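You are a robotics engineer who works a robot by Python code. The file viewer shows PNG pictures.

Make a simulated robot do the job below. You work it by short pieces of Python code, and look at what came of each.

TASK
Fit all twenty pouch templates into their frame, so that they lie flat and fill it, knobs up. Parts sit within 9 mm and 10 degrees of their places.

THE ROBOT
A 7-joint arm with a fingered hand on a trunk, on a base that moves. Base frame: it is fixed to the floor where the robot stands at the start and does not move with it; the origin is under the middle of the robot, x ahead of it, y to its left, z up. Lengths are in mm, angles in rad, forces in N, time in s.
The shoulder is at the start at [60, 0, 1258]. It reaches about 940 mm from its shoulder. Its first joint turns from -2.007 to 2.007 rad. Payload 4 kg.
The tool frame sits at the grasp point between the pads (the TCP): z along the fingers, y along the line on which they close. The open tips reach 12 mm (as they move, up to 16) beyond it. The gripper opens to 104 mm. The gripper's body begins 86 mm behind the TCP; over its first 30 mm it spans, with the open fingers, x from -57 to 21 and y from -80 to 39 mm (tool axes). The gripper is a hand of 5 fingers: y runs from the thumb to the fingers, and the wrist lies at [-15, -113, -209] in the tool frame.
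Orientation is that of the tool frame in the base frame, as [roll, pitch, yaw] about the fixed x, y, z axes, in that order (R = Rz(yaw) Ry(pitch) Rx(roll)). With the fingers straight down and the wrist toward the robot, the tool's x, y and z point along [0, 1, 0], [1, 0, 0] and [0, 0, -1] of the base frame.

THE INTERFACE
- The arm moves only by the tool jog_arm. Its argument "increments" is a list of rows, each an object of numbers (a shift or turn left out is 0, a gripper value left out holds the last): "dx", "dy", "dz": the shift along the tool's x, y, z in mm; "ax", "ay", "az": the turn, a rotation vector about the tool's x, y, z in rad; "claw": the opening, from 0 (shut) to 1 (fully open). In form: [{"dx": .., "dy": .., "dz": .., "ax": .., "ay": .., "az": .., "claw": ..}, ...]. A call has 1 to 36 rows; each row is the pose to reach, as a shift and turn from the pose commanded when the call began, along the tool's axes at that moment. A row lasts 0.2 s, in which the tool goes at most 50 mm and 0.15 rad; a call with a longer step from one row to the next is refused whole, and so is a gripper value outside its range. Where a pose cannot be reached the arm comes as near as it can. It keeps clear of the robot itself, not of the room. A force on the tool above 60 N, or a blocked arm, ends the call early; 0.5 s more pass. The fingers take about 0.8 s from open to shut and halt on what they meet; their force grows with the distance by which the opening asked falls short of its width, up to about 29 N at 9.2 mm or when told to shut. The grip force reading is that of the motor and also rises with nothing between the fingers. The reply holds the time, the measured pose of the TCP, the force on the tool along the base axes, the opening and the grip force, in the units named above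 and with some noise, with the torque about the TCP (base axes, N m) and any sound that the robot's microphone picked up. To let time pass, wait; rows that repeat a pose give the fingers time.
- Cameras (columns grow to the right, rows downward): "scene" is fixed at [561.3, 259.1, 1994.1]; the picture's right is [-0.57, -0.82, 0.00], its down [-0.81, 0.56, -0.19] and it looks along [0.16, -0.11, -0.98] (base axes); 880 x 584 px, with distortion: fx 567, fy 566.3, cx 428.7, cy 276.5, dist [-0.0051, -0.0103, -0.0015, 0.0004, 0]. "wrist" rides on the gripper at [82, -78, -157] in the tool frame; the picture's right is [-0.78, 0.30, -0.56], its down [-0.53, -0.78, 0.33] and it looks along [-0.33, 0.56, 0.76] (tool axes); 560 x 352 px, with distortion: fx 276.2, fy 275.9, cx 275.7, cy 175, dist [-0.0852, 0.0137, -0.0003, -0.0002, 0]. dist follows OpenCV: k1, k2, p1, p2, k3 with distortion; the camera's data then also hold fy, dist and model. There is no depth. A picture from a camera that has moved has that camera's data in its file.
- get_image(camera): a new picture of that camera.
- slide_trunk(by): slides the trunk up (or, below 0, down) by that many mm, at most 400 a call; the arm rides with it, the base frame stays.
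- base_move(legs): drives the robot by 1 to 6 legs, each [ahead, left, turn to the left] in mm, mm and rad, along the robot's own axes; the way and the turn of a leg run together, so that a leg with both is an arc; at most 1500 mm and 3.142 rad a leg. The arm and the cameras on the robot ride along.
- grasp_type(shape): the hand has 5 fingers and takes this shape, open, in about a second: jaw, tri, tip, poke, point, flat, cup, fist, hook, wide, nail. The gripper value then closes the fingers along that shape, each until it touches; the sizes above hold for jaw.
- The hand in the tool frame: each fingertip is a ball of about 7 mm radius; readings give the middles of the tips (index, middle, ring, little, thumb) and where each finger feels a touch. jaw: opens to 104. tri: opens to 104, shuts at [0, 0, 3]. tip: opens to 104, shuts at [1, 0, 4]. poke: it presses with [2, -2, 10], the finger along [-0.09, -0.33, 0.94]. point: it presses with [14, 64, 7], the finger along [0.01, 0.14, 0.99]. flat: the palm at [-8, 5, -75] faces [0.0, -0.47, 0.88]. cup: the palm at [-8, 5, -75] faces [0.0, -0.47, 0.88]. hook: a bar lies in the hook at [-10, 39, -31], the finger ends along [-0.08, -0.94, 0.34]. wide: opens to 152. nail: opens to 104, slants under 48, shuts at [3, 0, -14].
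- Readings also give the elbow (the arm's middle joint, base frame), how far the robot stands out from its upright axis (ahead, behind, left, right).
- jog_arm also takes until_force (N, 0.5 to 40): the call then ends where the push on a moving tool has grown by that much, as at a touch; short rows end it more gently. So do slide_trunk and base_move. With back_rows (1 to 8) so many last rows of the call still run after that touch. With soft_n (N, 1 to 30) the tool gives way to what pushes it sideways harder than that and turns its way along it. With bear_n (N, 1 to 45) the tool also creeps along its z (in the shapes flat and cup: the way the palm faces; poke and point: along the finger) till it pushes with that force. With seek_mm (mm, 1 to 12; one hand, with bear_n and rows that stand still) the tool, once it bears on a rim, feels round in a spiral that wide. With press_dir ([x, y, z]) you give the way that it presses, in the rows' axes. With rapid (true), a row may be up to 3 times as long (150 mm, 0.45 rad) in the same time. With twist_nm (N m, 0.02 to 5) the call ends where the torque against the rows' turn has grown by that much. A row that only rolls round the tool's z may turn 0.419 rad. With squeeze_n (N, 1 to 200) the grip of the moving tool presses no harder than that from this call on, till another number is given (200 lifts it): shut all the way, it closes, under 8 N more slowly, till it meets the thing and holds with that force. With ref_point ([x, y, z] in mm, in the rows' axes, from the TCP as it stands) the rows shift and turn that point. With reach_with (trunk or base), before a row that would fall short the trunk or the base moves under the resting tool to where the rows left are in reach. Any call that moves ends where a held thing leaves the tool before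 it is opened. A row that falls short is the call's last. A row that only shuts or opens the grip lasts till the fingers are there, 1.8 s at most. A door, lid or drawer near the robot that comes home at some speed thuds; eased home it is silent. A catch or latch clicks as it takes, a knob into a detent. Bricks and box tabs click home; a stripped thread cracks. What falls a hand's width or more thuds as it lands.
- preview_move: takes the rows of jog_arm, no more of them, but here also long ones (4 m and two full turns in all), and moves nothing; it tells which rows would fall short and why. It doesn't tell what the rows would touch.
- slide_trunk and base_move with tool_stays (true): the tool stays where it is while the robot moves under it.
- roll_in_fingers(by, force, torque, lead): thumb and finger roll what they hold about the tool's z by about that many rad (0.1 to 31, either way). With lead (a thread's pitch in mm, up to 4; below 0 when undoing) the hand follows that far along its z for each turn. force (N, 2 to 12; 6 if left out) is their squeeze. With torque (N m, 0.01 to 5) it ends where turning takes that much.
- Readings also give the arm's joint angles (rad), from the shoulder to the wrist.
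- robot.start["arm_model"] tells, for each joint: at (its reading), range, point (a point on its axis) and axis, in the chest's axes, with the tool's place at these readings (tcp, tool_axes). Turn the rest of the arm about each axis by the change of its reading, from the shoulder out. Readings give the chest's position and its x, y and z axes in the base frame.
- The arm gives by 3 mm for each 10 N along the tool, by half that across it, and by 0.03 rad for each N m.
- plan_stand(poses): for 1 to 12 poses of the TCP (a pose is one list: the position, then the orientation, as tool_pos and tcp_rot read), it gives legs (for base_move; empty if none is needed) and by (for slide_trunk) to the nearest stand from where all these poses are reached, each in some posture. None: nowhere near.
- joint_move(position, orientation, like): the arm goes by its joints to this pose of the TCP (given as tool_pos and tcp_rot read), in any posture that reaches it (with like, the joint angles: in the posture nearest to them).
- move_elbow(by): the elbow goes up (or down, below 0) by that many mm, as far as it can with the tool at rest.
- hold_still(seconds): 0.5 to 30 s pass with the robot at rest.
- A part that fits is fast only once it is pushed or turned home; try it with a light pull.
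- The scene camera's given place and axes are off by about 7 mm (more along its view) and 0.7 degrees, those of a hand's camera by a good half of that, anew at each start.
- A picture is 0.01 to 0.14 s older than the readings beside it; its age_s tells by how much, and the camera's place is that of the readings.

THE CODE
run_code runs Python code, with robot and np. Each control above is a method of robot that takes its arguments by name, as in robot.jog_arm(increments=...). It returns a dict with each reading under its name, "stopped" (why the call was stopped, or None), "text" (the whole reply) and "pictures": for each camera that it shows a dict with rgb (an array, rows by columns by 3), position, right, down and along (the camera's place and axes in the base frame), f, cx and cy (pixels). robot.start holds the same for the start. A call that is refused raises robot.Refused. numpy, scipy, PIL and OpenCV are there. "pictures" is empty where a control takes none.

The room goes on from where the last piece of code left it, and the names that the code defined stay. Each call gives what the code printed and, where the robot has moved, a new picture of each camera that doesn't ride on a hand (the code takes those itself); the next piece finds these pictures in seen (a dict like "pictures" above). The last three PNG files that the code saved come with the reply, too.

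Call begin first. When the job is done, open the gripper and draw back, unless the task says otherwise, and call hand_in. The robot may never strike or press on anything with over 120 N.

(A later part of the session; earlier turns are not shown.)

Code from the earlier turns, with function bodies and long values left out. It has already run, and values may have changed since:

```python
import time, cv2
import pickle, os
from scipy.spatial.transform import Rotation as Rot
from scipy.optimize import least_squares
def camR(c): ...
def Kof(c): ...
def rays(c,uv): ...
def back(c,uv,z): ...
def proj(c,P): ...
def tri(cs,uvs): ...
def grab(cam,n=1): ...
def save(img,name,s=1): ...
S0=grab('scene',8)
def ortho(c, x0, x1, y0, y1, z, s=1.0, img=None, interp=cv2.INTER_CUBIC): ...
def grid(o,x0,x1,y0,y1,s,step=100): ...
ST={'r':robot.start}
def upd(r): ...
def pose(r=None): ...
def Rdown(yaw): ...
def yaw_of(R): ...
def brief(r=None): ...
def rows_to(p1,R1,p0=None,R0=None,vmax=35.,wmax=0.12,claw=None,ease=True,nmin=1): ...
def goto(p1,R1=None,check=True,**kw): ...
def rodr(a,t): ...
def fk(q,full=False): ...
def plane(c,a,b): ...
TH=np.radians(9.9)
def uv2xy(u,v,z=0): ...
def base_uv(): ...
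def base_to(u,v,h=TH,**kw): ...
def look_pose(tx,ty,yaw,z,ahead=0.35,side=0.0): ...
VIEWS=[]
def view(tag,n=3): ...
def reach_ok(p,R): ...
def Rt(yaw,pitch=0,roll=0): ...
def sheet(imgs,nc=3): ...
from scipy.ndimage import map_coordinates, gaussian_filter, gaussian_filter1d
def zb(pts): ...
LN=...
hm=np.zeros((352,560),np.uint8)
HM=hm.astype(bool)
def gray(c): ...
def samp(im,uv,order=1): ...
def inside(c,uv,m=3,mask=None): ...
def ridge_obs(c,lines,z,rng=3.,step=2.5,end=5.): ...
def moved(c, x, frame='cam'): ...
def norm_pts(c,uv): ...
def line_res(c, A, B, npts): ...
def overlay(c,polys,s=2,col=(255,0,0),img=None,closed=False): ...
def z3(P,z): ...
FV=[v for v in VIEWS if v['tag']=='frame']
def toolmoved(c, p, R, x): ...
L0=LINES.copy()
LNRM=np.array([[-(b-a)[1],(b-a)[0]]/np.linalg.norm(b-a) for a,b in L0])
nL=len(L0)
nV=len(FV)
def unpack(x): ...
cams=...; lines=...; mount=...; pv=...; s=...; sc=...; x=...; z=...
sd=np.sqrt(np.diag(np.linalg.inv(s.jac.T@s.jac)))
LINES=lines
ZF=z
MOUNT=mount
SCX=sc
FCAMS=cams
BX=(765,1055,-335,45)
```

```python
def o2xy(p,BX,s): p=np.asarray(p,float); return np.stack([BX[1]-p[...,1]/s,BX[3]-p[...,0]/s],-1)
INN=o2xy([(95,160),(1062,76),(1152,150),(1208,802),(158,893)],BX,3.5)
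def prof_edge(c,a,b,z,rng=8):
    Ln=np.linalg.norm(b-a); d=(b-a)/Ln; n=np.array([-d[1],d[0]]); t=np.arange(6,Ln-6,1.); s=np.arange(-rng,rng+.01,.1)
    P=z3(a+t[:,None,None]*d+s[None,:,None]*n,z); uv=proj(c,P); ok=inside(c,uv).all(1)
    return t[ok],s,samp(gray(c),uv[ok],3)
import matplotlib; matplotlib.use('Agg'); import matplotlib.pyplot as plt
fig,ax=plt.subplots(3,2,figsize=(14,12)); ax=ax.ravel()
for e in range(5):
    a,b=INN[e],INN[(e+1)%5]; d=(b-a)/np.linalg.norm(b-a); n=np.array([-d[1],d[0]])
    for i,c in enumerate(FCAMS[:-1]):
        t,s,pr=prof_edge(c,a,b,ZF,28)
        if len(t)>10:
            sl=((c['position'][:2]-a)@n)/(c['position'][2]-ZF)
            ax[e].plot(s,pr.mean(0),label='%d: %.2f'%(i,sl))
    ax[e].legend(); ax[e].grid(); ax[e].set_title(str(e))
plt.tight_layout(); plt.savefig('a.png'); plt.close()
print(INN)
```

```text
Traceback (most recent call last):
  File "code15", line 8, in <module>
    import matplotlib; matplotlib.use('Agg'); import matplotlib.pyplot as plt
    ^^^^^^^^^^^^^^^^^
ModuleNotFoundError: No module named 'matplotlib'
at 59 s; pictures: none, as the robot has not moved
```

```python
for e in range(5):
    a,b=INN[e],INN[(e+1)%5]; d=(b-a)/np.linalg.norm(b-a); n=np.array([-d[1],d[0]])
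    print('edge',e,'n',n)
    rows=[]
    for i,c in enumerate(FCAMS[:-1]):
        t,s,pr=prof_edge(c,a,b,ZF,28 if e!=1 else 8)
        if len(t)>10:
            sl=((c['position'][:2]-a)@n)/(c['position'][2]-ZF)
            g=gaussian_filter1d(pr,4,axis=1,order=1,mode='nearest')
            m=np.abs(s)<5; si=s[m][g[:,m].argmax(1)]; pi=np.polyfit(t,si,1); Ln=np.linalg.norm(b-a)
            out=np.nan
            if e!=1:
                m=s<-12; so=s[m][g[:,m].argmin(1)]; out=np.median(so-np.polyval(pi,t)+np.polyval(pi,Ln/2))
            rows.append((sl,i,len(t),np.polyval(pi,0),np.polyval(pi,Ln/2),np.polyval(pi,Ln),out))
    print(np.array(sorted(rows)))
print(INN)
```

```text
edge 0 n [1.   0.09]
[[ -1.26   4.    67.     4.9    4.9    4.9  -12.1 ]
 [ -0.91   3.    37.     4.9    4.9    4.9  -14.2 ]
 [ -0.88   6.   212.     4.86   4.68   4.5  -13.79]
 [ -0.88   5.   122.     4.77   4.94   5.1  -12.05]
 [ -0.73   9.   255.     3.91   4.25   4.59 -13.57]
 [ -0.7   10.   189.     3.77   4.35   4.93 -12.17]
 [ -0.68   0.   266.     3.61   4.15   4.69 -12.95]
 [ -0.62   1.   241.     3.     3.63   4.25 -12.51]
 [ -0.58   2.   242.     3.47   3.76   4.05 -15.28]
 [ -0.57   7.   266.     2.92   3.44   3.96 -12.69]
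 [ -0.34   8.   266.     1.36   2.24   3.13 -13.57]]
edge 1 n [ 0.77 -0.64]
[[-1.17  7.   22.    4.87  4.94  5.01   nan]
 [-1.02  9.   22.    3.94  4.18  4.42   nan]
 [-0.98  8.   22.    3.94  3.9   3.87   nan]
 [-0.89  1.   22.    3.47  3.51  3.56   nan]]
edge 2 n [ 0.09 -1.  ]
[[ -1.2    7.    11.     4.9    4.9    4.9  -12.1 ]
 [ -1.14   8.   137.     4.9    4.9    4.9  -12.1 ]
 [ -1.13   5.    22.     4.9    4.9    4.9  -12.1 ]
 [ -1.1    4.    15.     4.9    4.9    4.9  -12.1 ]
 [ -0.91   6.    23.     4.9    4.9    4.9  -13.1 ]
 [ -0.71   1.    77.     3.69   4.     4.31 -11.97]
 [ -0.43   0.    77.     2.45   2.69   2.93 -14.17]
 [ -0.23   2.    69.     1.38   1.49   1.6  -13.56]]
edge 3 n [-1.   -0.09]
[[ -0.39   8.    58.     3.5    3.88   4.26 -14.34]
 [ -0.11   9.    14.   -17.2   25.15  67.51   7.73]
 [ -0.08   2.    76.    -0.61   6.52  13.65 -11.61]
 [ -0.06   1.   165.     3.98   4.57   5.16 -13.67]
 [  0.02   0.   140.     2.65   4.24   5.83 -12.38]
 [  0.08   3.   175.     6.99   4.11   1.22 -15.63]
 [  0.08  10.   181.     5.69   4.05   2.41 -13.64]
 [  0.16   5.   103.     6.51   4.47   2.43 -13.98]
 [  0.29   4.   136.     4.63   3.17   1.7  -12.63]]
edge 4 n [-0.09  1.  ]
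[[ -0.72   2.   199.     4.47   4.75   5.04 -12.32]
 [ -0.57   3.   199.     3.55   4.19   4.84 -14.11]
 [ -0.51   0.    96.     2.91   3.49   4.08 -13.49]
 [ -0.46   6.    63.     3.07   3.43   3.79 -18.03]
 [ -0.38  10.   199.     2.72   3.17   3.62 -13.81]
 [ -0.29   4.   199.     1.99   2.59   3.19 -15.62]
 [ -0.07   7.    26.     0.97   0.8    0.63 -23.47]
 [  0.09   5.   199.     1.67   2.69   3.72 -16.49]
 [  0.1    8.   163.     1.15   1.32   1.49 -13.92]]
[[1009.29   17.86]
 [1033.29 -258.43]
 [1012.14 -284.14]
 [ 825.86 -300.14]
 [ 799.86   -0.14]]
at 59 s; pictures: none, as the robot has not moved
```

```python
EDG=[]
for e in range(5):
    a,b=INN[e],INN[(e+1)%5]; d=(b-a)/np.linalg.norm(b-a); n=np.array([-d[1],d[0]]); Ln=np.linalg.norm(b-a)
    rows=[];T=[];S_=[]
    for i,c in enumerate(FCAMS[:-1]):
        t,s,pr=prof_edge(c,a,b,ZF,28 if e!=1 else 9)
        if len(t)>10:
            sl=((c['position'][:2]-a)@n)/(c['position'][2]-ZF)
            g=gaussian_filter1d(pr,4,axis=1,order=1,mode='nearest')
            m=np.abs(s)<4; si=s[m][g[:,m].argmin(1)]
            m=(s>1)&(s<8.5); st=s[m][g[:,m].argmax(1)]
            out=np.nan
            if e!=1:
                m=s>12; so=s[m][g[:,m].argmax(1)]; out=np.median(so)
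            rows.append((sl,i,len(t),np.median(t),np.median(si),np.median(st),out))
            if sl<-0.05 or e==3: T+=list(t);S_+=list(si)
    print('edge',e); print(np.array(sorted(rows)))
    f=least_squares(lambda p:np.polyval(p,T)-S_,[0,0],loss='soft_l1',f_scale=0.2).x
    EDG.append([a+n*f[1],b+n*np.polyval(f,Ln)]); print(f[1],np.polyval(f,Ln))
def isect(l1,l2):
    a,b=np.asarray(l1,float);c,d=np.asarray(l2,float)
    t=np.linalg.solve(np.c_[b-a,c-d],c-a); return a+(b-a)*t[0]
IN2=np.array([isect(EDG[i-1],EDG[i]) for i in range(5)]); print(IN2)
print([np.degrees(np.arctan2(*(e[1]-e[0])[::-1])).round(2) for e in EDG],np.linalg.norm(IN2[4]-IN2[3]),np.linalg.norm(IN2[4]-IN2[0]))
```

```text
edge 0
[[ -1.26   4.    67.    39.    -0.6    7.5   24.9 ]
 [ -0.91   3.    37.   232.    -0.1    5.8   23.5 ]
 [ -0.88   6.   212.   111.5   -0.75   5.3   22.9 ]
 [ -0.88   5.   122.    66.5   -0.6    5.    22.4 ]
 [ -0.73   9.   255.   144.    -0.6    4.3   22.  ]
 [ -0.7   10.   189.   100.    -0.6    4.2   21.4 ]
 [ -0.68   0.   266.   138.5   -0.5    4.1   21.4 ]
 [ -0.62   1.   241.   151.    -0.6    3.7   21.1 ]
 [ -0.58   2.   242.   126.5   -0.5    3.8   20.8 ]
 [ -0.57   7.   266.   138.5   -0.9    3.4   20.9 ]
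 [ -0.34   8.   266.   138.5   -1.     2.2   19.3 ]]
-1.1685747218315004 -0.06081268742403756
edge 1
[[-1.17  7.   22.   16.5  -1.6   5.     nan]
 [-1.02  9.   22.   16.5  -1.8   4.2    nan]
 [-0.98  8.   22.   16.5  -1.9   3.9    nan]
 [-0.89  1.   22.   16.5  -1.8   3.5    nan]]
-1.6371946991494026 -1.9427505758137011
edge 2
[[ -1.2    7.    11.    11.    -0.8    6.1   24.  ]
 [ -1.14   8.   137.    74.    -0.5    6.2   23.8 ]
 [ -1.13   5.    22.   169.5    0.3    7.4   25.1 ]
 [ -1.1    4.    15.    52.    -1.1    6.3   24.  ]
 [ -0.91   6.    23.   146.    -0.6    5.8   23.5 ]
 [ -0.71   1.    77.    44.    -1.     3.8   21.  ]
 [ -0.43   0.    77.   141.    -0.9    2.8   20.  ]
 [ -0.23   2.    69.    40.    -1.6    1.4   18.5 ]]
-1.176329405421763 -0.3952828386787167
edge 3
[[ -0.39   8.    58.   260.5    0.7    4.15  21.6 ]
 [ -0.11   9.    14.    74.5   -0.1    5.1   19.35]
 [ -0.08   2.    76.    81.5   -0.45   1.7   19.1 ]
 [ -0.06   1.   165.   143.     0.     5.    19.1 ]
 [  0.02   0.   140.   130.5   -0.5    4.4   18.6 ]
 [  0.08   3.   175.   208.    -0.5    3.9   18.4 ]
 [  0.08  10.   181.   205.    -0.1    3.7   18.8 ]
 [  0.16   5.   103.   244.     0.1    3.7   19.2 ]
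 [  0.29   4.   136.   227.5   -0.8    2.6   19.2 ]]
-0.44773404335692146 -0.1762803519974911
edge 4
[[ -0.72   2.   199.   105.    -0.2    4.9   22.4 ]
 [ -0.57   3.   199.   105.    -0.1    4.2   21.7 ]
 [ -0.51   0.    96.   156.5   -0.6    3.8   21.2 ]
 [ -0.46   6.    63.   173.    -0.8    3.7   21.2 ]
 [ -0.38  10.   199.   105.    -0.5    3.2   20.2 ]
 [ -0.29   4.   199.   105.    -0.7    2.6   19.9 ]
 [ -0.07   7.    26.    67.5   -1.1    1.    18.6 ]
 [  0.09   5.   199.   105.    -0.7    2.6   18.1 ]
 [  0.1    8.   163.   117.    -0.8    1.4   18.4 ]]
-0.7424114605115969 -0.19872003045498643
[[1008.14   17.56]
 [1033.02 -256.19]
 [1010.47 -283.11]
 [ 826.27 -299.71]
 [ 800.1    -0.87]]
[np.float64(-84.81), np.float64(-129.95), np.float64(-174.85), np.float64(95.0), np.float64(5.06)] 299.98579659971847 208.85631198167135
at 59 s; pictures: none, as the robot has not moved
```

```python
# frame walls: a rectangle at 5.07 deg, 0.6 mm outside the white edge
FA=np.radians(5.1); fu=np.array([np.cos(FA),np.sin(FA)]); fv=np.array([-np.sin(FA),np.cos(FA)])
mid=[(e[0]+e[1])/2 for e in EDG]
uF=mid[0]@fu+0.6; vR=mid[2]@fv-0.6; uN=mid[3]@fu-0.6; vL=mid[4]@fv+0.6
print(uF-uN,vL-vR)
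FAR=[uF*fu+vL*fv,uF*fu+vR*fv]; NEAR=[uN*fu+vL*fv,uN*fu+vR*fv]; LEFT=[uN*fu+vL*fv,uF*fu+vL*fv]; RIGHT=[uN*fu+vR*fv,uF*fu+vR*fv]
nn=np.array([0.766,-0.643]); CH=[EDG[1][0]+0.6*nn,EDG[1][1]+0.6*nn]
WALL=np.array([isect(LEFT,FAR),isect(FAR,CH),isect(CH,RIGHT),isect(RIGHT,NEAR),isect(NEAR,LEFT)])
H=[FAR,LINES[0],LINES[1],LINES[2],NEAR]
CELLS={}
def area(P): return 0.5*np.sum(P[:,0]*np.roll(P[:,1],-1)-P[:,1]*np.roll(P[:,0],-1))
def centroid(P):
    Q=np.roll(P,-1,0); w=P[:,0]*Q[:,1]-P[:,1]*Q[:,0]; return ((P+Q)*w[:,None]).sum(0)/(3*w.sum())
for r_ in range(4):
    V=[LEFT]+list(LINES[3+4*r_:7+4*r_])+[RIGHT]
    for k in range(5):
        ls=[V[k],H[r_],V[k+1],H[r_+1]]
        if r_==0 and k==4: ls.insert(2,CH)
        P=np.array([isect(ls[i-1],ls[i]) for i in range(len(ls))])
        if area(P)<0: P=P[::-1]
        CELLS['ABCD'[r_]+str(k+1)]=P
for k,P in CELLS.items(): print(k,round(area(P)),centroid(P),np.linalg.norm(np.roll(P,-1,0)-P,axis=1))
goto(uv2xy(760,-280,1020),Rdown(TH))
base_to(190,150); print(base_uv())
for (tx,ty,yaw,z) in [(850,220,10,1000),(850,400,10,1000),(700,420,10,1000),(700,230,10,1000),(780,320,-30,1080),(780,320,50,1080)]:
    p,R=look_pose(tx,ty,np.radians(yaw),z,0.45,-0.1)
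    if reach_ok(p,R):
        goto(p,R); print(ST['r']['joint angles'],ST['r']['elbow']); c=view('tray')
TV=[v for v in VIEWS if v['tag']=='tray']
save(sheet([v['rgb'] for v in TV],2),'a.png',1.5)
```

```text
210.5308479051979 301.03461341895684
A1 3057 [991.4  -22.31] [47.41 64.88 38.94 88.32]
A2 1962 [999.3 -82.8] [42.66 62.49 47.41 31.91]
A3 2402 [ 997.25 -137.46] [69.66 25.77 42.66 86.76]
A4 3391 [1008.07 -199.26] [46.37 98.72 69.66 53.04]
A5 1769 [1008.65 -258.81] [21.66 35.41 24.15 46.37 41.11]
B1 2297 [953.73 -15.83] [56.16 74.33 39.8  36.51]
B2 2633 [948.85 -70.99] [53.32 27.94 56.16 87.27]
B3 3878 [ 956.72 -138.71] [55.33 96.83 53.32 57.18]
B4 3507 [ 952.91 -209.59] [66.59 38.97 55.33 88.27]
B5 2857 [ 960.95 -263.5 ] [61.   63.06 66.59 33.19]
C1 2606 [906.97 -22.26] [55.77 48.67 39.85 73.94]
C2 2774 [901.61 -82.46] [84.14 39.95 55.77 74.48]
C3 4522 [ 902.24 -146.72] [68.46 96.38 84.14 61.16]
C4 2979 [ 893.38 -212.24] [86.11 35.06 68.46 59.26]
C5 4264 [ 897.33 -262.8 ] [74.06 82.37 86.11 38.75]
D1 4980 [849.18 -25.67] [87.13 81.03 91.94 35.44]
D2 3536 [837.89 -76.62] [69.47 29.59 87.13 66.83]
D3 3882 [ 846.58 -133.96] [80.73 89.71 69.47 31.04]
D4 2698 [ 837.   -186.35] [47.92 32.76 80.73 75.95]
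D5 3070 [ 839.9  -254.39] [28.75 74.5  47.92 91.78]
(np.float64(190.55492819775648), np.float64(154.2347215757459), 0.191)
[0.897, 0.937, 0.677, 1.518, -0.693, 0.288, 0.019] [432.0, 13.9, 1421.9]
[0.253, 0.805, 0.241, 1.576, -0.693, 0.161, 0.531] [467.2, 181.1, 1457.6]
[-0.243, 0.546, -0.264, 2.108, -0.517, -0.171, 0.62] [380.7, 271.6, 1513.2]
[0.651, 0.557, 0.147, 2.044, -1.503, -0.236, 1.031] [380.9, 114.4, 1510.9]
[-0.935, 0.459, -0.935, 2.11, -0.367, 0.312, 1.18] [284.8, 333.2, 1527.2]
[0.941, 0.983, 0.955, 1.325, -0.265, 0.761, -0.932] [427.7, -3.1, 1408.5]
at 82 s; pictures: scene, a.png
```

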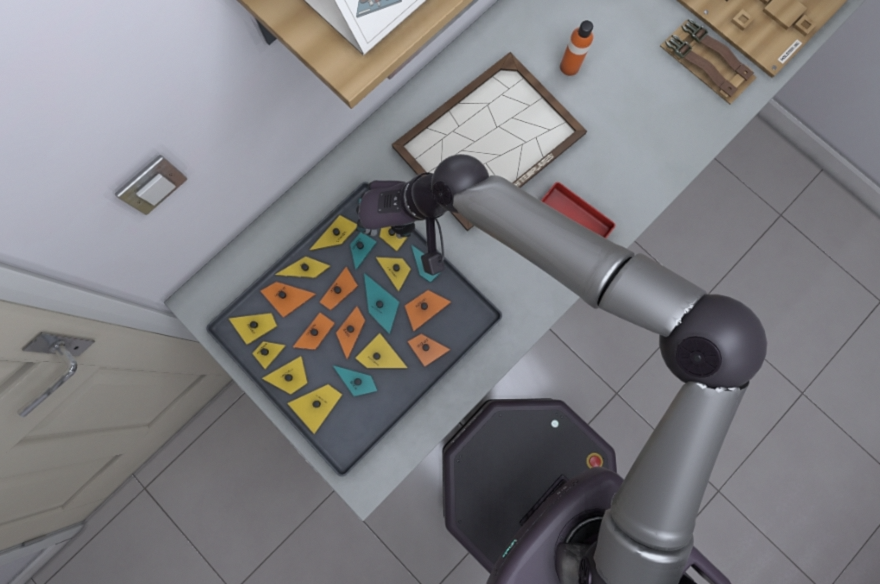

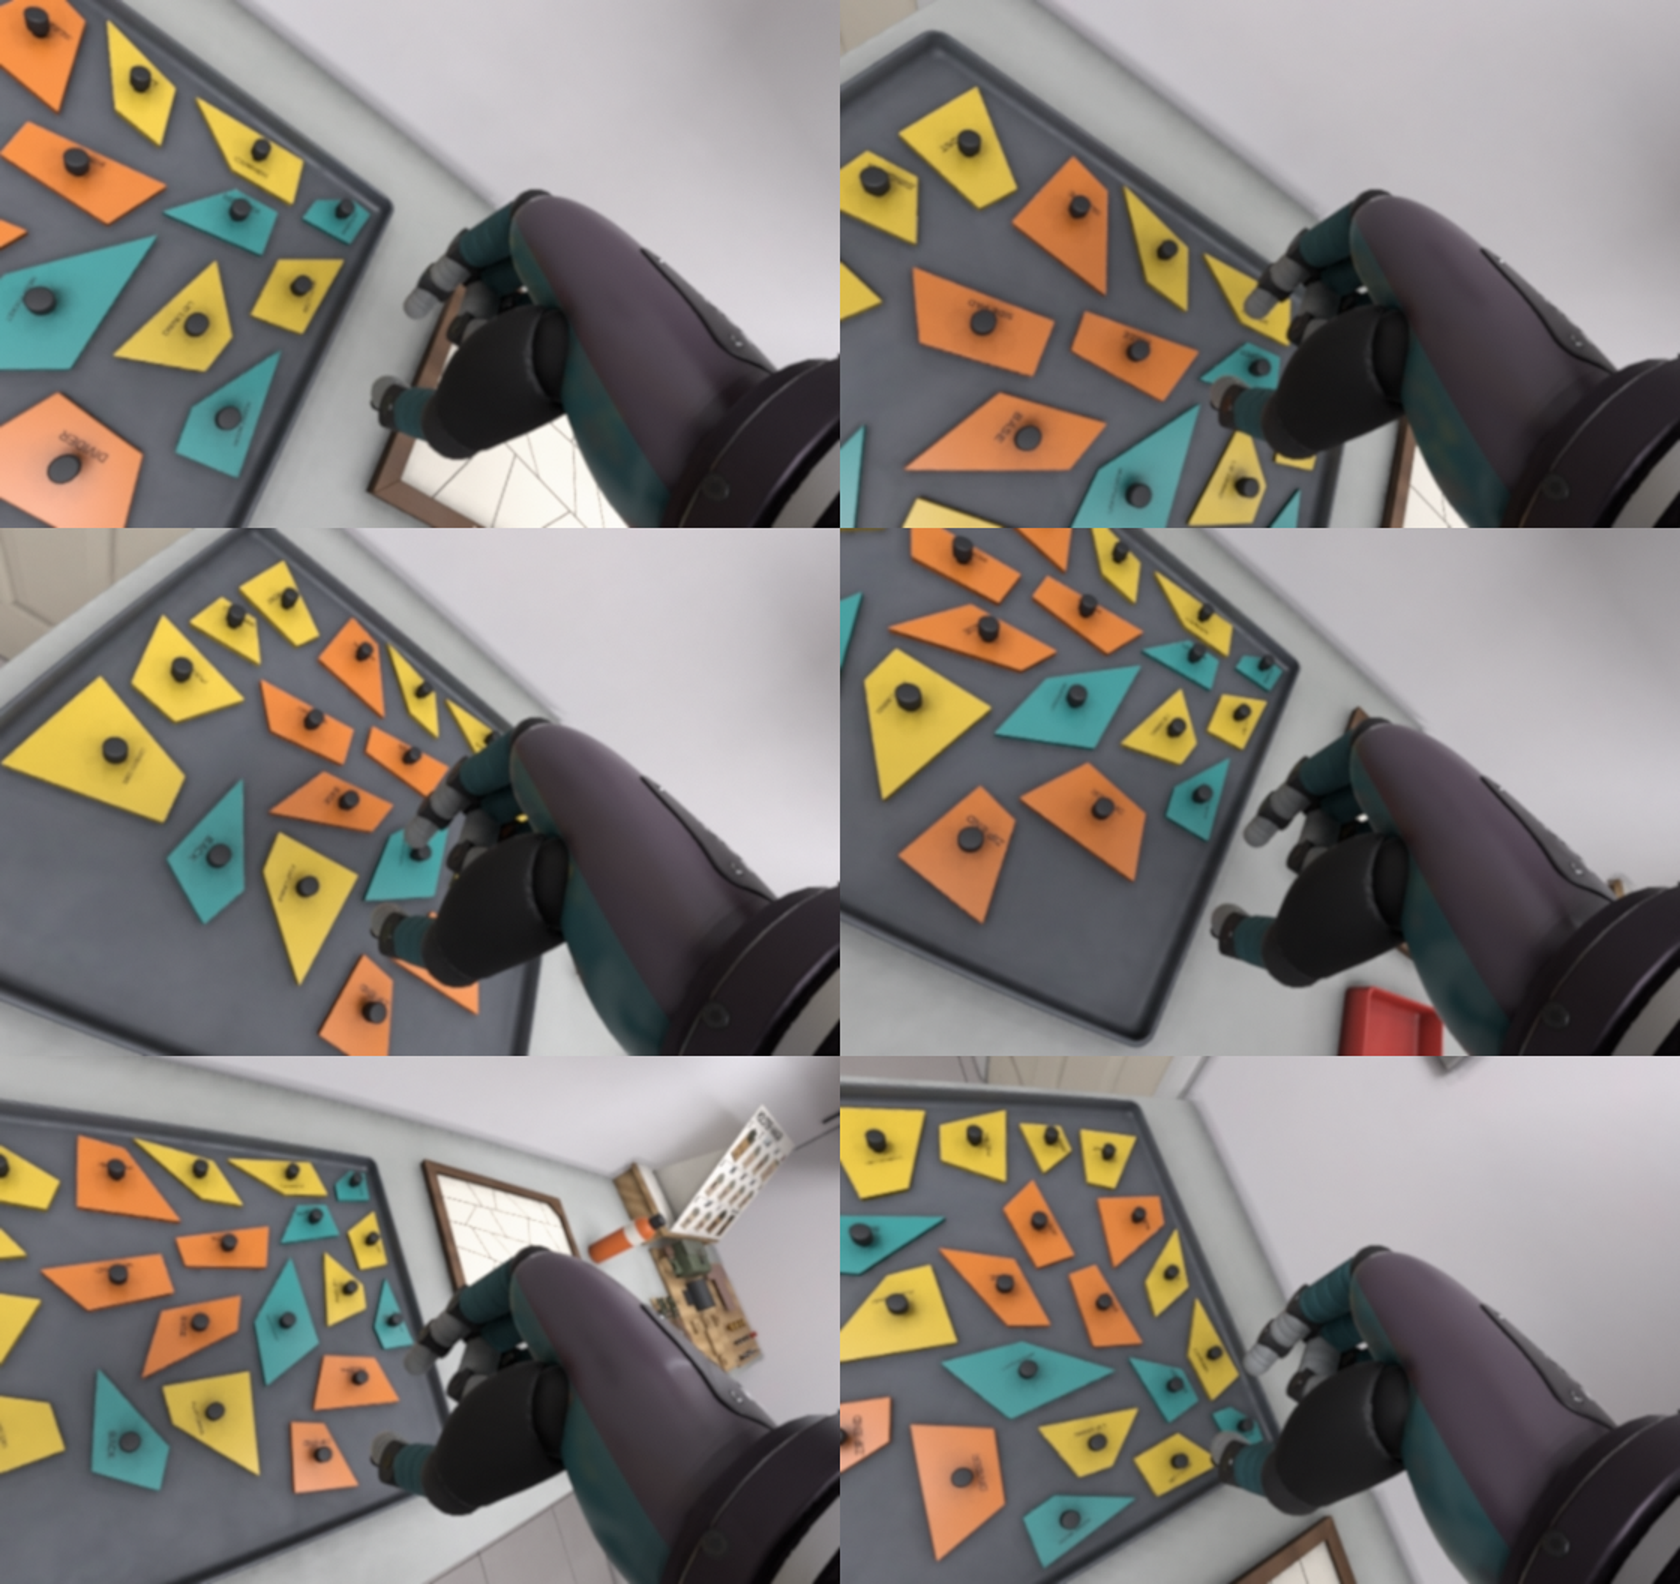

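```python
from scipy.optimize import linear_sum_assignment
from scipy.ndimage import label, binary_fill_holes
SC=moved(S0,SCX)
TB=(520,1000,50,570); ZP=872.
o=ortho(SC,*TB,ZP,3)
chroma=o.max(2)-o.min(2)
lab,n=label(binary_fill_holes(chroma>45))
def rot2(t): return np.array([[np.cos(t),-np.sin(t)],[np.sin(t),np.cos(t)]])
def sdist(P,Q):
    # signed distance (max over the edges) of points Q from the convex ccw polygon P
    d=np.roll(P,-1,0)-P; n=np.c_[d[:,1],-d[:,0]]/np.linalg.norm(d,axis=1)[:,None]
    return ((Q[:,None]-P[None])*n[None]).sum(2).max(1)
BL=[]
for i in range(1,n+1):
    m=(lab==i)
    if m.sum()<9*800: continue
    cn=max(cv2.findContours(m.astype(np.uint8),cv2.RETR_EXTERNAL,cv2.CHAIN_APPROX_NONE)[0],key=len)[:,0]
    xy=o2xy(cn,TB,3); rr,cc=np.nonzero(m); cen=o2xy(np.array([cc.mean(),rr.mean()]),TB,3)
    dark=m&(o.max(2)<85); l2,n2=label(cv2.morphologyEx(dark.astype(np.uint8),cv2.MORPH_OPEN,np.ones((15,15),np.uint8)))
    rr,cc=np.nonzero(l2>0)
    BL.append(dict(xy=xy[::3],cen=cen,area=m.sum()/9,col=np.median(o[m],0),knob=o2xy(np.array([cc.mean(),rr.mean()]),TB,3)))
print(len(BL)); names=list(CELLS)
C=np.zeros((len(BL),20)); A=np.zeros_like(C); SH=np.zeros_like(C); C2=C.copy()
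for i,b in enumerate(BL):
    for j,k in enumerate(names):
        P=CELLS[k]-centroid(CELLS[k]); best=[]
        for t in np.radians(np.arange(0,360,1.)):
            d=sdist(P,(b['xy']-b['cen'])@rot2(t)); best.append((np.sqrt(d.var()+(d.mean()+1)**2),t,d.mean()))
        C[i,j],A[i,j],SH[i,j]=min(best)
        C2[i,j]=min(x[0] for x in best if abs((x[1]-A[i,j]+np.pi)%(2*np.pi)-np.pi)>0.6)
ii,jj=linear_sum_assignment(C)
def wrap(a): return (a+np.pi)%(2*np.pi)-np.pi
PC={}
for i,j in sorted(zip(ii,jj),key=lambda x:x[1]):
    k=names[j]; b=BL[i]; PC[k]=dict(pos=b['cen'],ang=wrap(A[i,j]),col=b['col'],knob0=b['knob'])
    print(k,b['cen'],'ang %.0f'%np.degrees(wrap(A[i,j])),'cost %.2f next %.2f otherturn %.2f shrink %.2f'%(C[i,j],np.sort(np.delete(C[i],j))[0],C2[i,j],SH[i,j]),b['col'])
im=np.clip(o,0,255).astype(np.uint8).copy()
def xy2o(P,BX,s): return np.stack([(BX[3]-P[...,1])*s,(BX[1]-P[...,0])*s],-1)
for k,p in PC.items():
    P=(CELLS[k]-centroid(CELLS[k]))@rot2(p['ang']).T+p['pos']
    cv2.polylines(im,[xy2o(P,TB,3).round().astype(np.int32)],True,(255,255,255),1,cv2.LINE_AA)
    cv2.putText(im,k,tuple((xy2o(p['pos'],TB,3)+[-15,50]).astype(int).tolist()),0,0.8,(0,0,255),2)
save(im,'a.png')
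```

```text
code19:22: RuntimeWarning: Mean of empty slice.
  BL.append(dict(xy=xy[::3],cen=cen,area=m.sum()/9,col=np.median(o[m],0),knob=o2xy(np.array([cc.mean(),rr.mean()]),TB,3)))
numpy/_core/_methods.py:144: RuntimeWarning: invalid value encountered in scalar divide
  ret = ret.dtype.type(ret / rcount)
20
A1 [782.47 385.75] ang -165 cost 0.59 next 2.68 otherturn 3.28 shrink -0.50 [171.85 107.23  61.81]
A2 [803.09 484.15] ang -169 cost 0.47 next 3.58 otherturn 4.18 shrink -0.61 [161.42 143.28  63.79]
A3 [767.52 126.26] ang 105 cost 0.46 next 2.62 otherturn 6.46 shrink -1.20 [ 73.97 130.61 137.47]
A4 [929.9 239.7] ang 11 cost 0.69 next 3.57 otherturn 5.92 shrink -0.37 [170.25 151.15  65.74]
A5 [937.76 157.13] ang 93 cost 5.66 next 6.51 otherturn 6.50 shrink -4.09 [ 52.47 111.07 116.59]
B1 [874.   214.07] ang -164 cost 0.37 next 2.69 otherturn 5.06 shrink -0.87 [ 57.8  120.29 126.2 ]
B2 [796.64 183.78] ang -91 cost 0.73 next 3.29 otherturn 6.00 shrink -0.35 [178.71 159.74  77.41]
B3 [698.32 179.2 ] ang 179 cost 0.86 next 4.23 otherturn 6.38 shrink -0.18 [186.47 120.8   76.81]
B4 [739.98 474.08] ang 175 cost 0.82 next 3.18 otherturn 5.71 shrink -0.23 [173.17 153.65  66.87]
B5 [629.16 222.34] ang 174 cost 0.42 next 3.49 otherturn 5.62 shrink -0.77 [185.07 124.62  88.45]
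C1 [864.42 144.67] ang 104 cost 0.71 next 2.70 otherturn 3.70 shrink -0.37 [171.69 152.93  70.64]
C2 [904.51 332.05] ang -177 cost 0.86 next 2.36 otherturn 4.30 shrink -0.19 [168.75 149.91  67.71]
C3 [756.09 246.46] ang -74 cost 0.39 next 4.43 otherturn 5.91 shrink -0.73 [ 66.14 133.24 139.86]
C4 [745.22 325.97] ang -95 cost 0.87 next 2.89 otherturn 4.19 shrink -0.20 [174.97 110.52  65.84]
C5 [876.37 394.96] ang -178 cost 0.72 next 4.16 otherturn 8.05 shrink -0.37 [170.2  104.72  59.02]
D1 [662.43 461.72] ang 105 cost 0.62 next 6.65 otherturn 7.94 shrink -0.43 [179.17 158.72  70.29]
D2 [864.34 478.96] ang -93 cost 0.84 next 3.69 otherturn 7.09 shrink -0.22 [169.78 150.16  64.65]
D3 [672.24 305.17] ang -79 cost 0.76 next 3.66 otherturn 7.09 shrink -0.29 [186.14 166.11  81.41]
D4 [656.12 370.84] ang -94 cost 0.29 next 2.95 otherturn 5.29 shrink -0.96 [ 67.92 129.48 135.88]
D5 [827.63 298.44] ang -165 cost 0.88 next 3.33 otherturn 4.74 shrink -0.25 [173.49 108.71  62.45]
at 82 s; pictures: a.png
```

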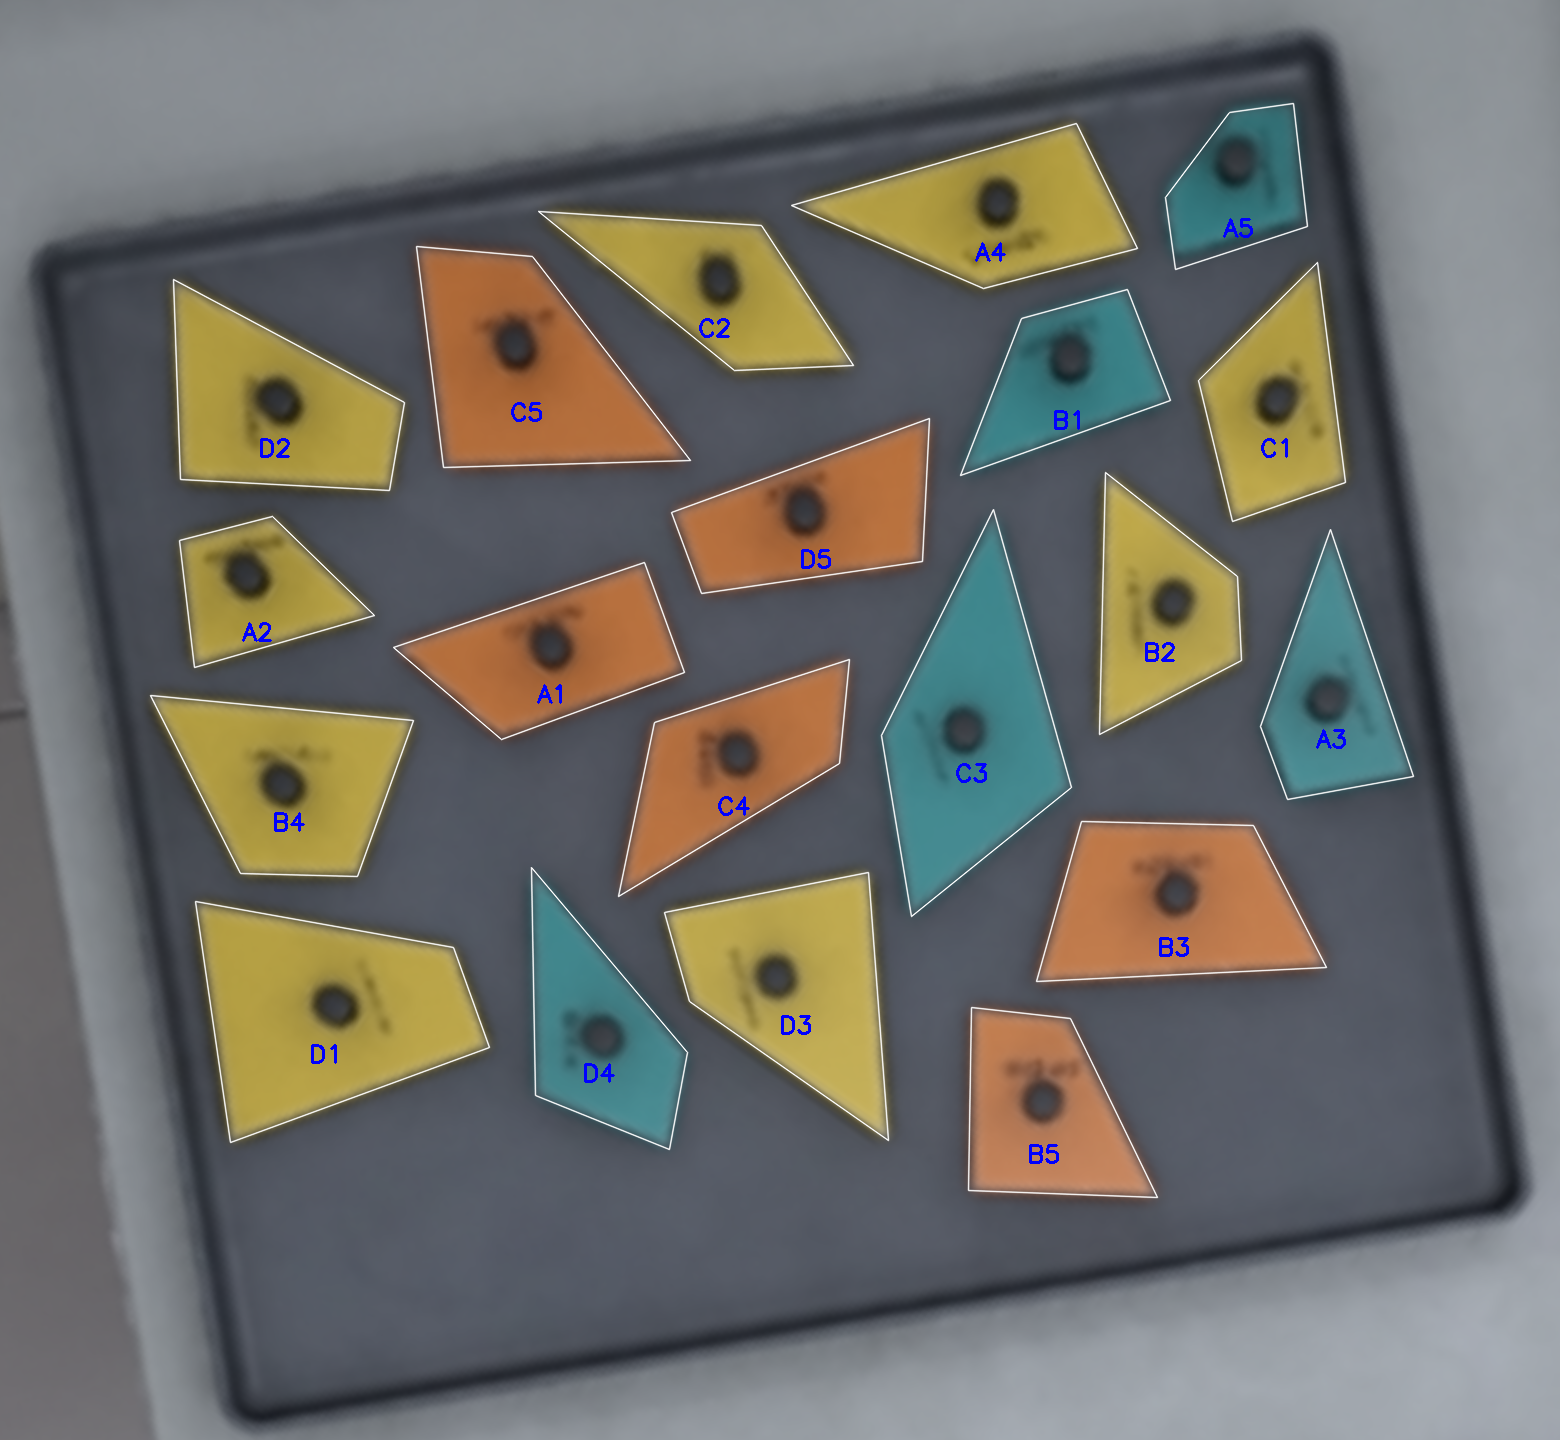

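```python
L=[([690,200,925],Rt(10)),([680,260,925],Rt(-40)),([700,330,930],Rt(60)),([800,380,930],Rt(40)),([860,300,930],Rt(-20)),([880,150,935],Rt(20))]
for p,R in L:
    p=np.array(p,float)
    if reach_ok(p,R):
        goto(p,R); print(ST['r']['joint angles'],ST['r']['elbow']); c=view('tray')
TV=[v for v in VIEWS if v['tag']=='tray']
save(sheet([v['rgb'] for v in TV[6:]],2),'a.png',1.5)
save(TV[6]['rgb'][80:330,60:340],'b.png',5)
pickle.dump(dict(VIEWS=VIEWS,S0=S0,LINES=LINES,ZF=ZF,MOUNT=MOUNT,SCX=SCX,CELLS=CELLS,PC=PC,WALL=WALL),open('state0.pkl','wb'))
```

```text
[0.548, 0.806, 0.316, 2.016, -0.009, -0.269, -0.374] [452.3, 105.7, 1458.4]
[-0.375, 0.829, -0.286, 1.946, 1.756, -0.365, -0.724] [433.3, 334.3, 1449.8]
[0.747, 1.087, 0.836, 1.766, -0.511, 0.234, -0.742] [479.3, 35.0, 1378.2]
[0.351, 1.061, 0.531, 1.47, -0.337, 0.159, -0.384] [518.3, 148.2, 1386.9]
[-0.386, 1.129, -0.572, 1.328, 0.265, 0.262, 0.557] [483.5, 369.6, 1363.9]
[0.653, 1.143, 0.51, 1.225, -0.199, 0.3, -0.532] [501.2, 52.5, 1359.5]
at 100 s; pictures: scene, a.png, b.png
```

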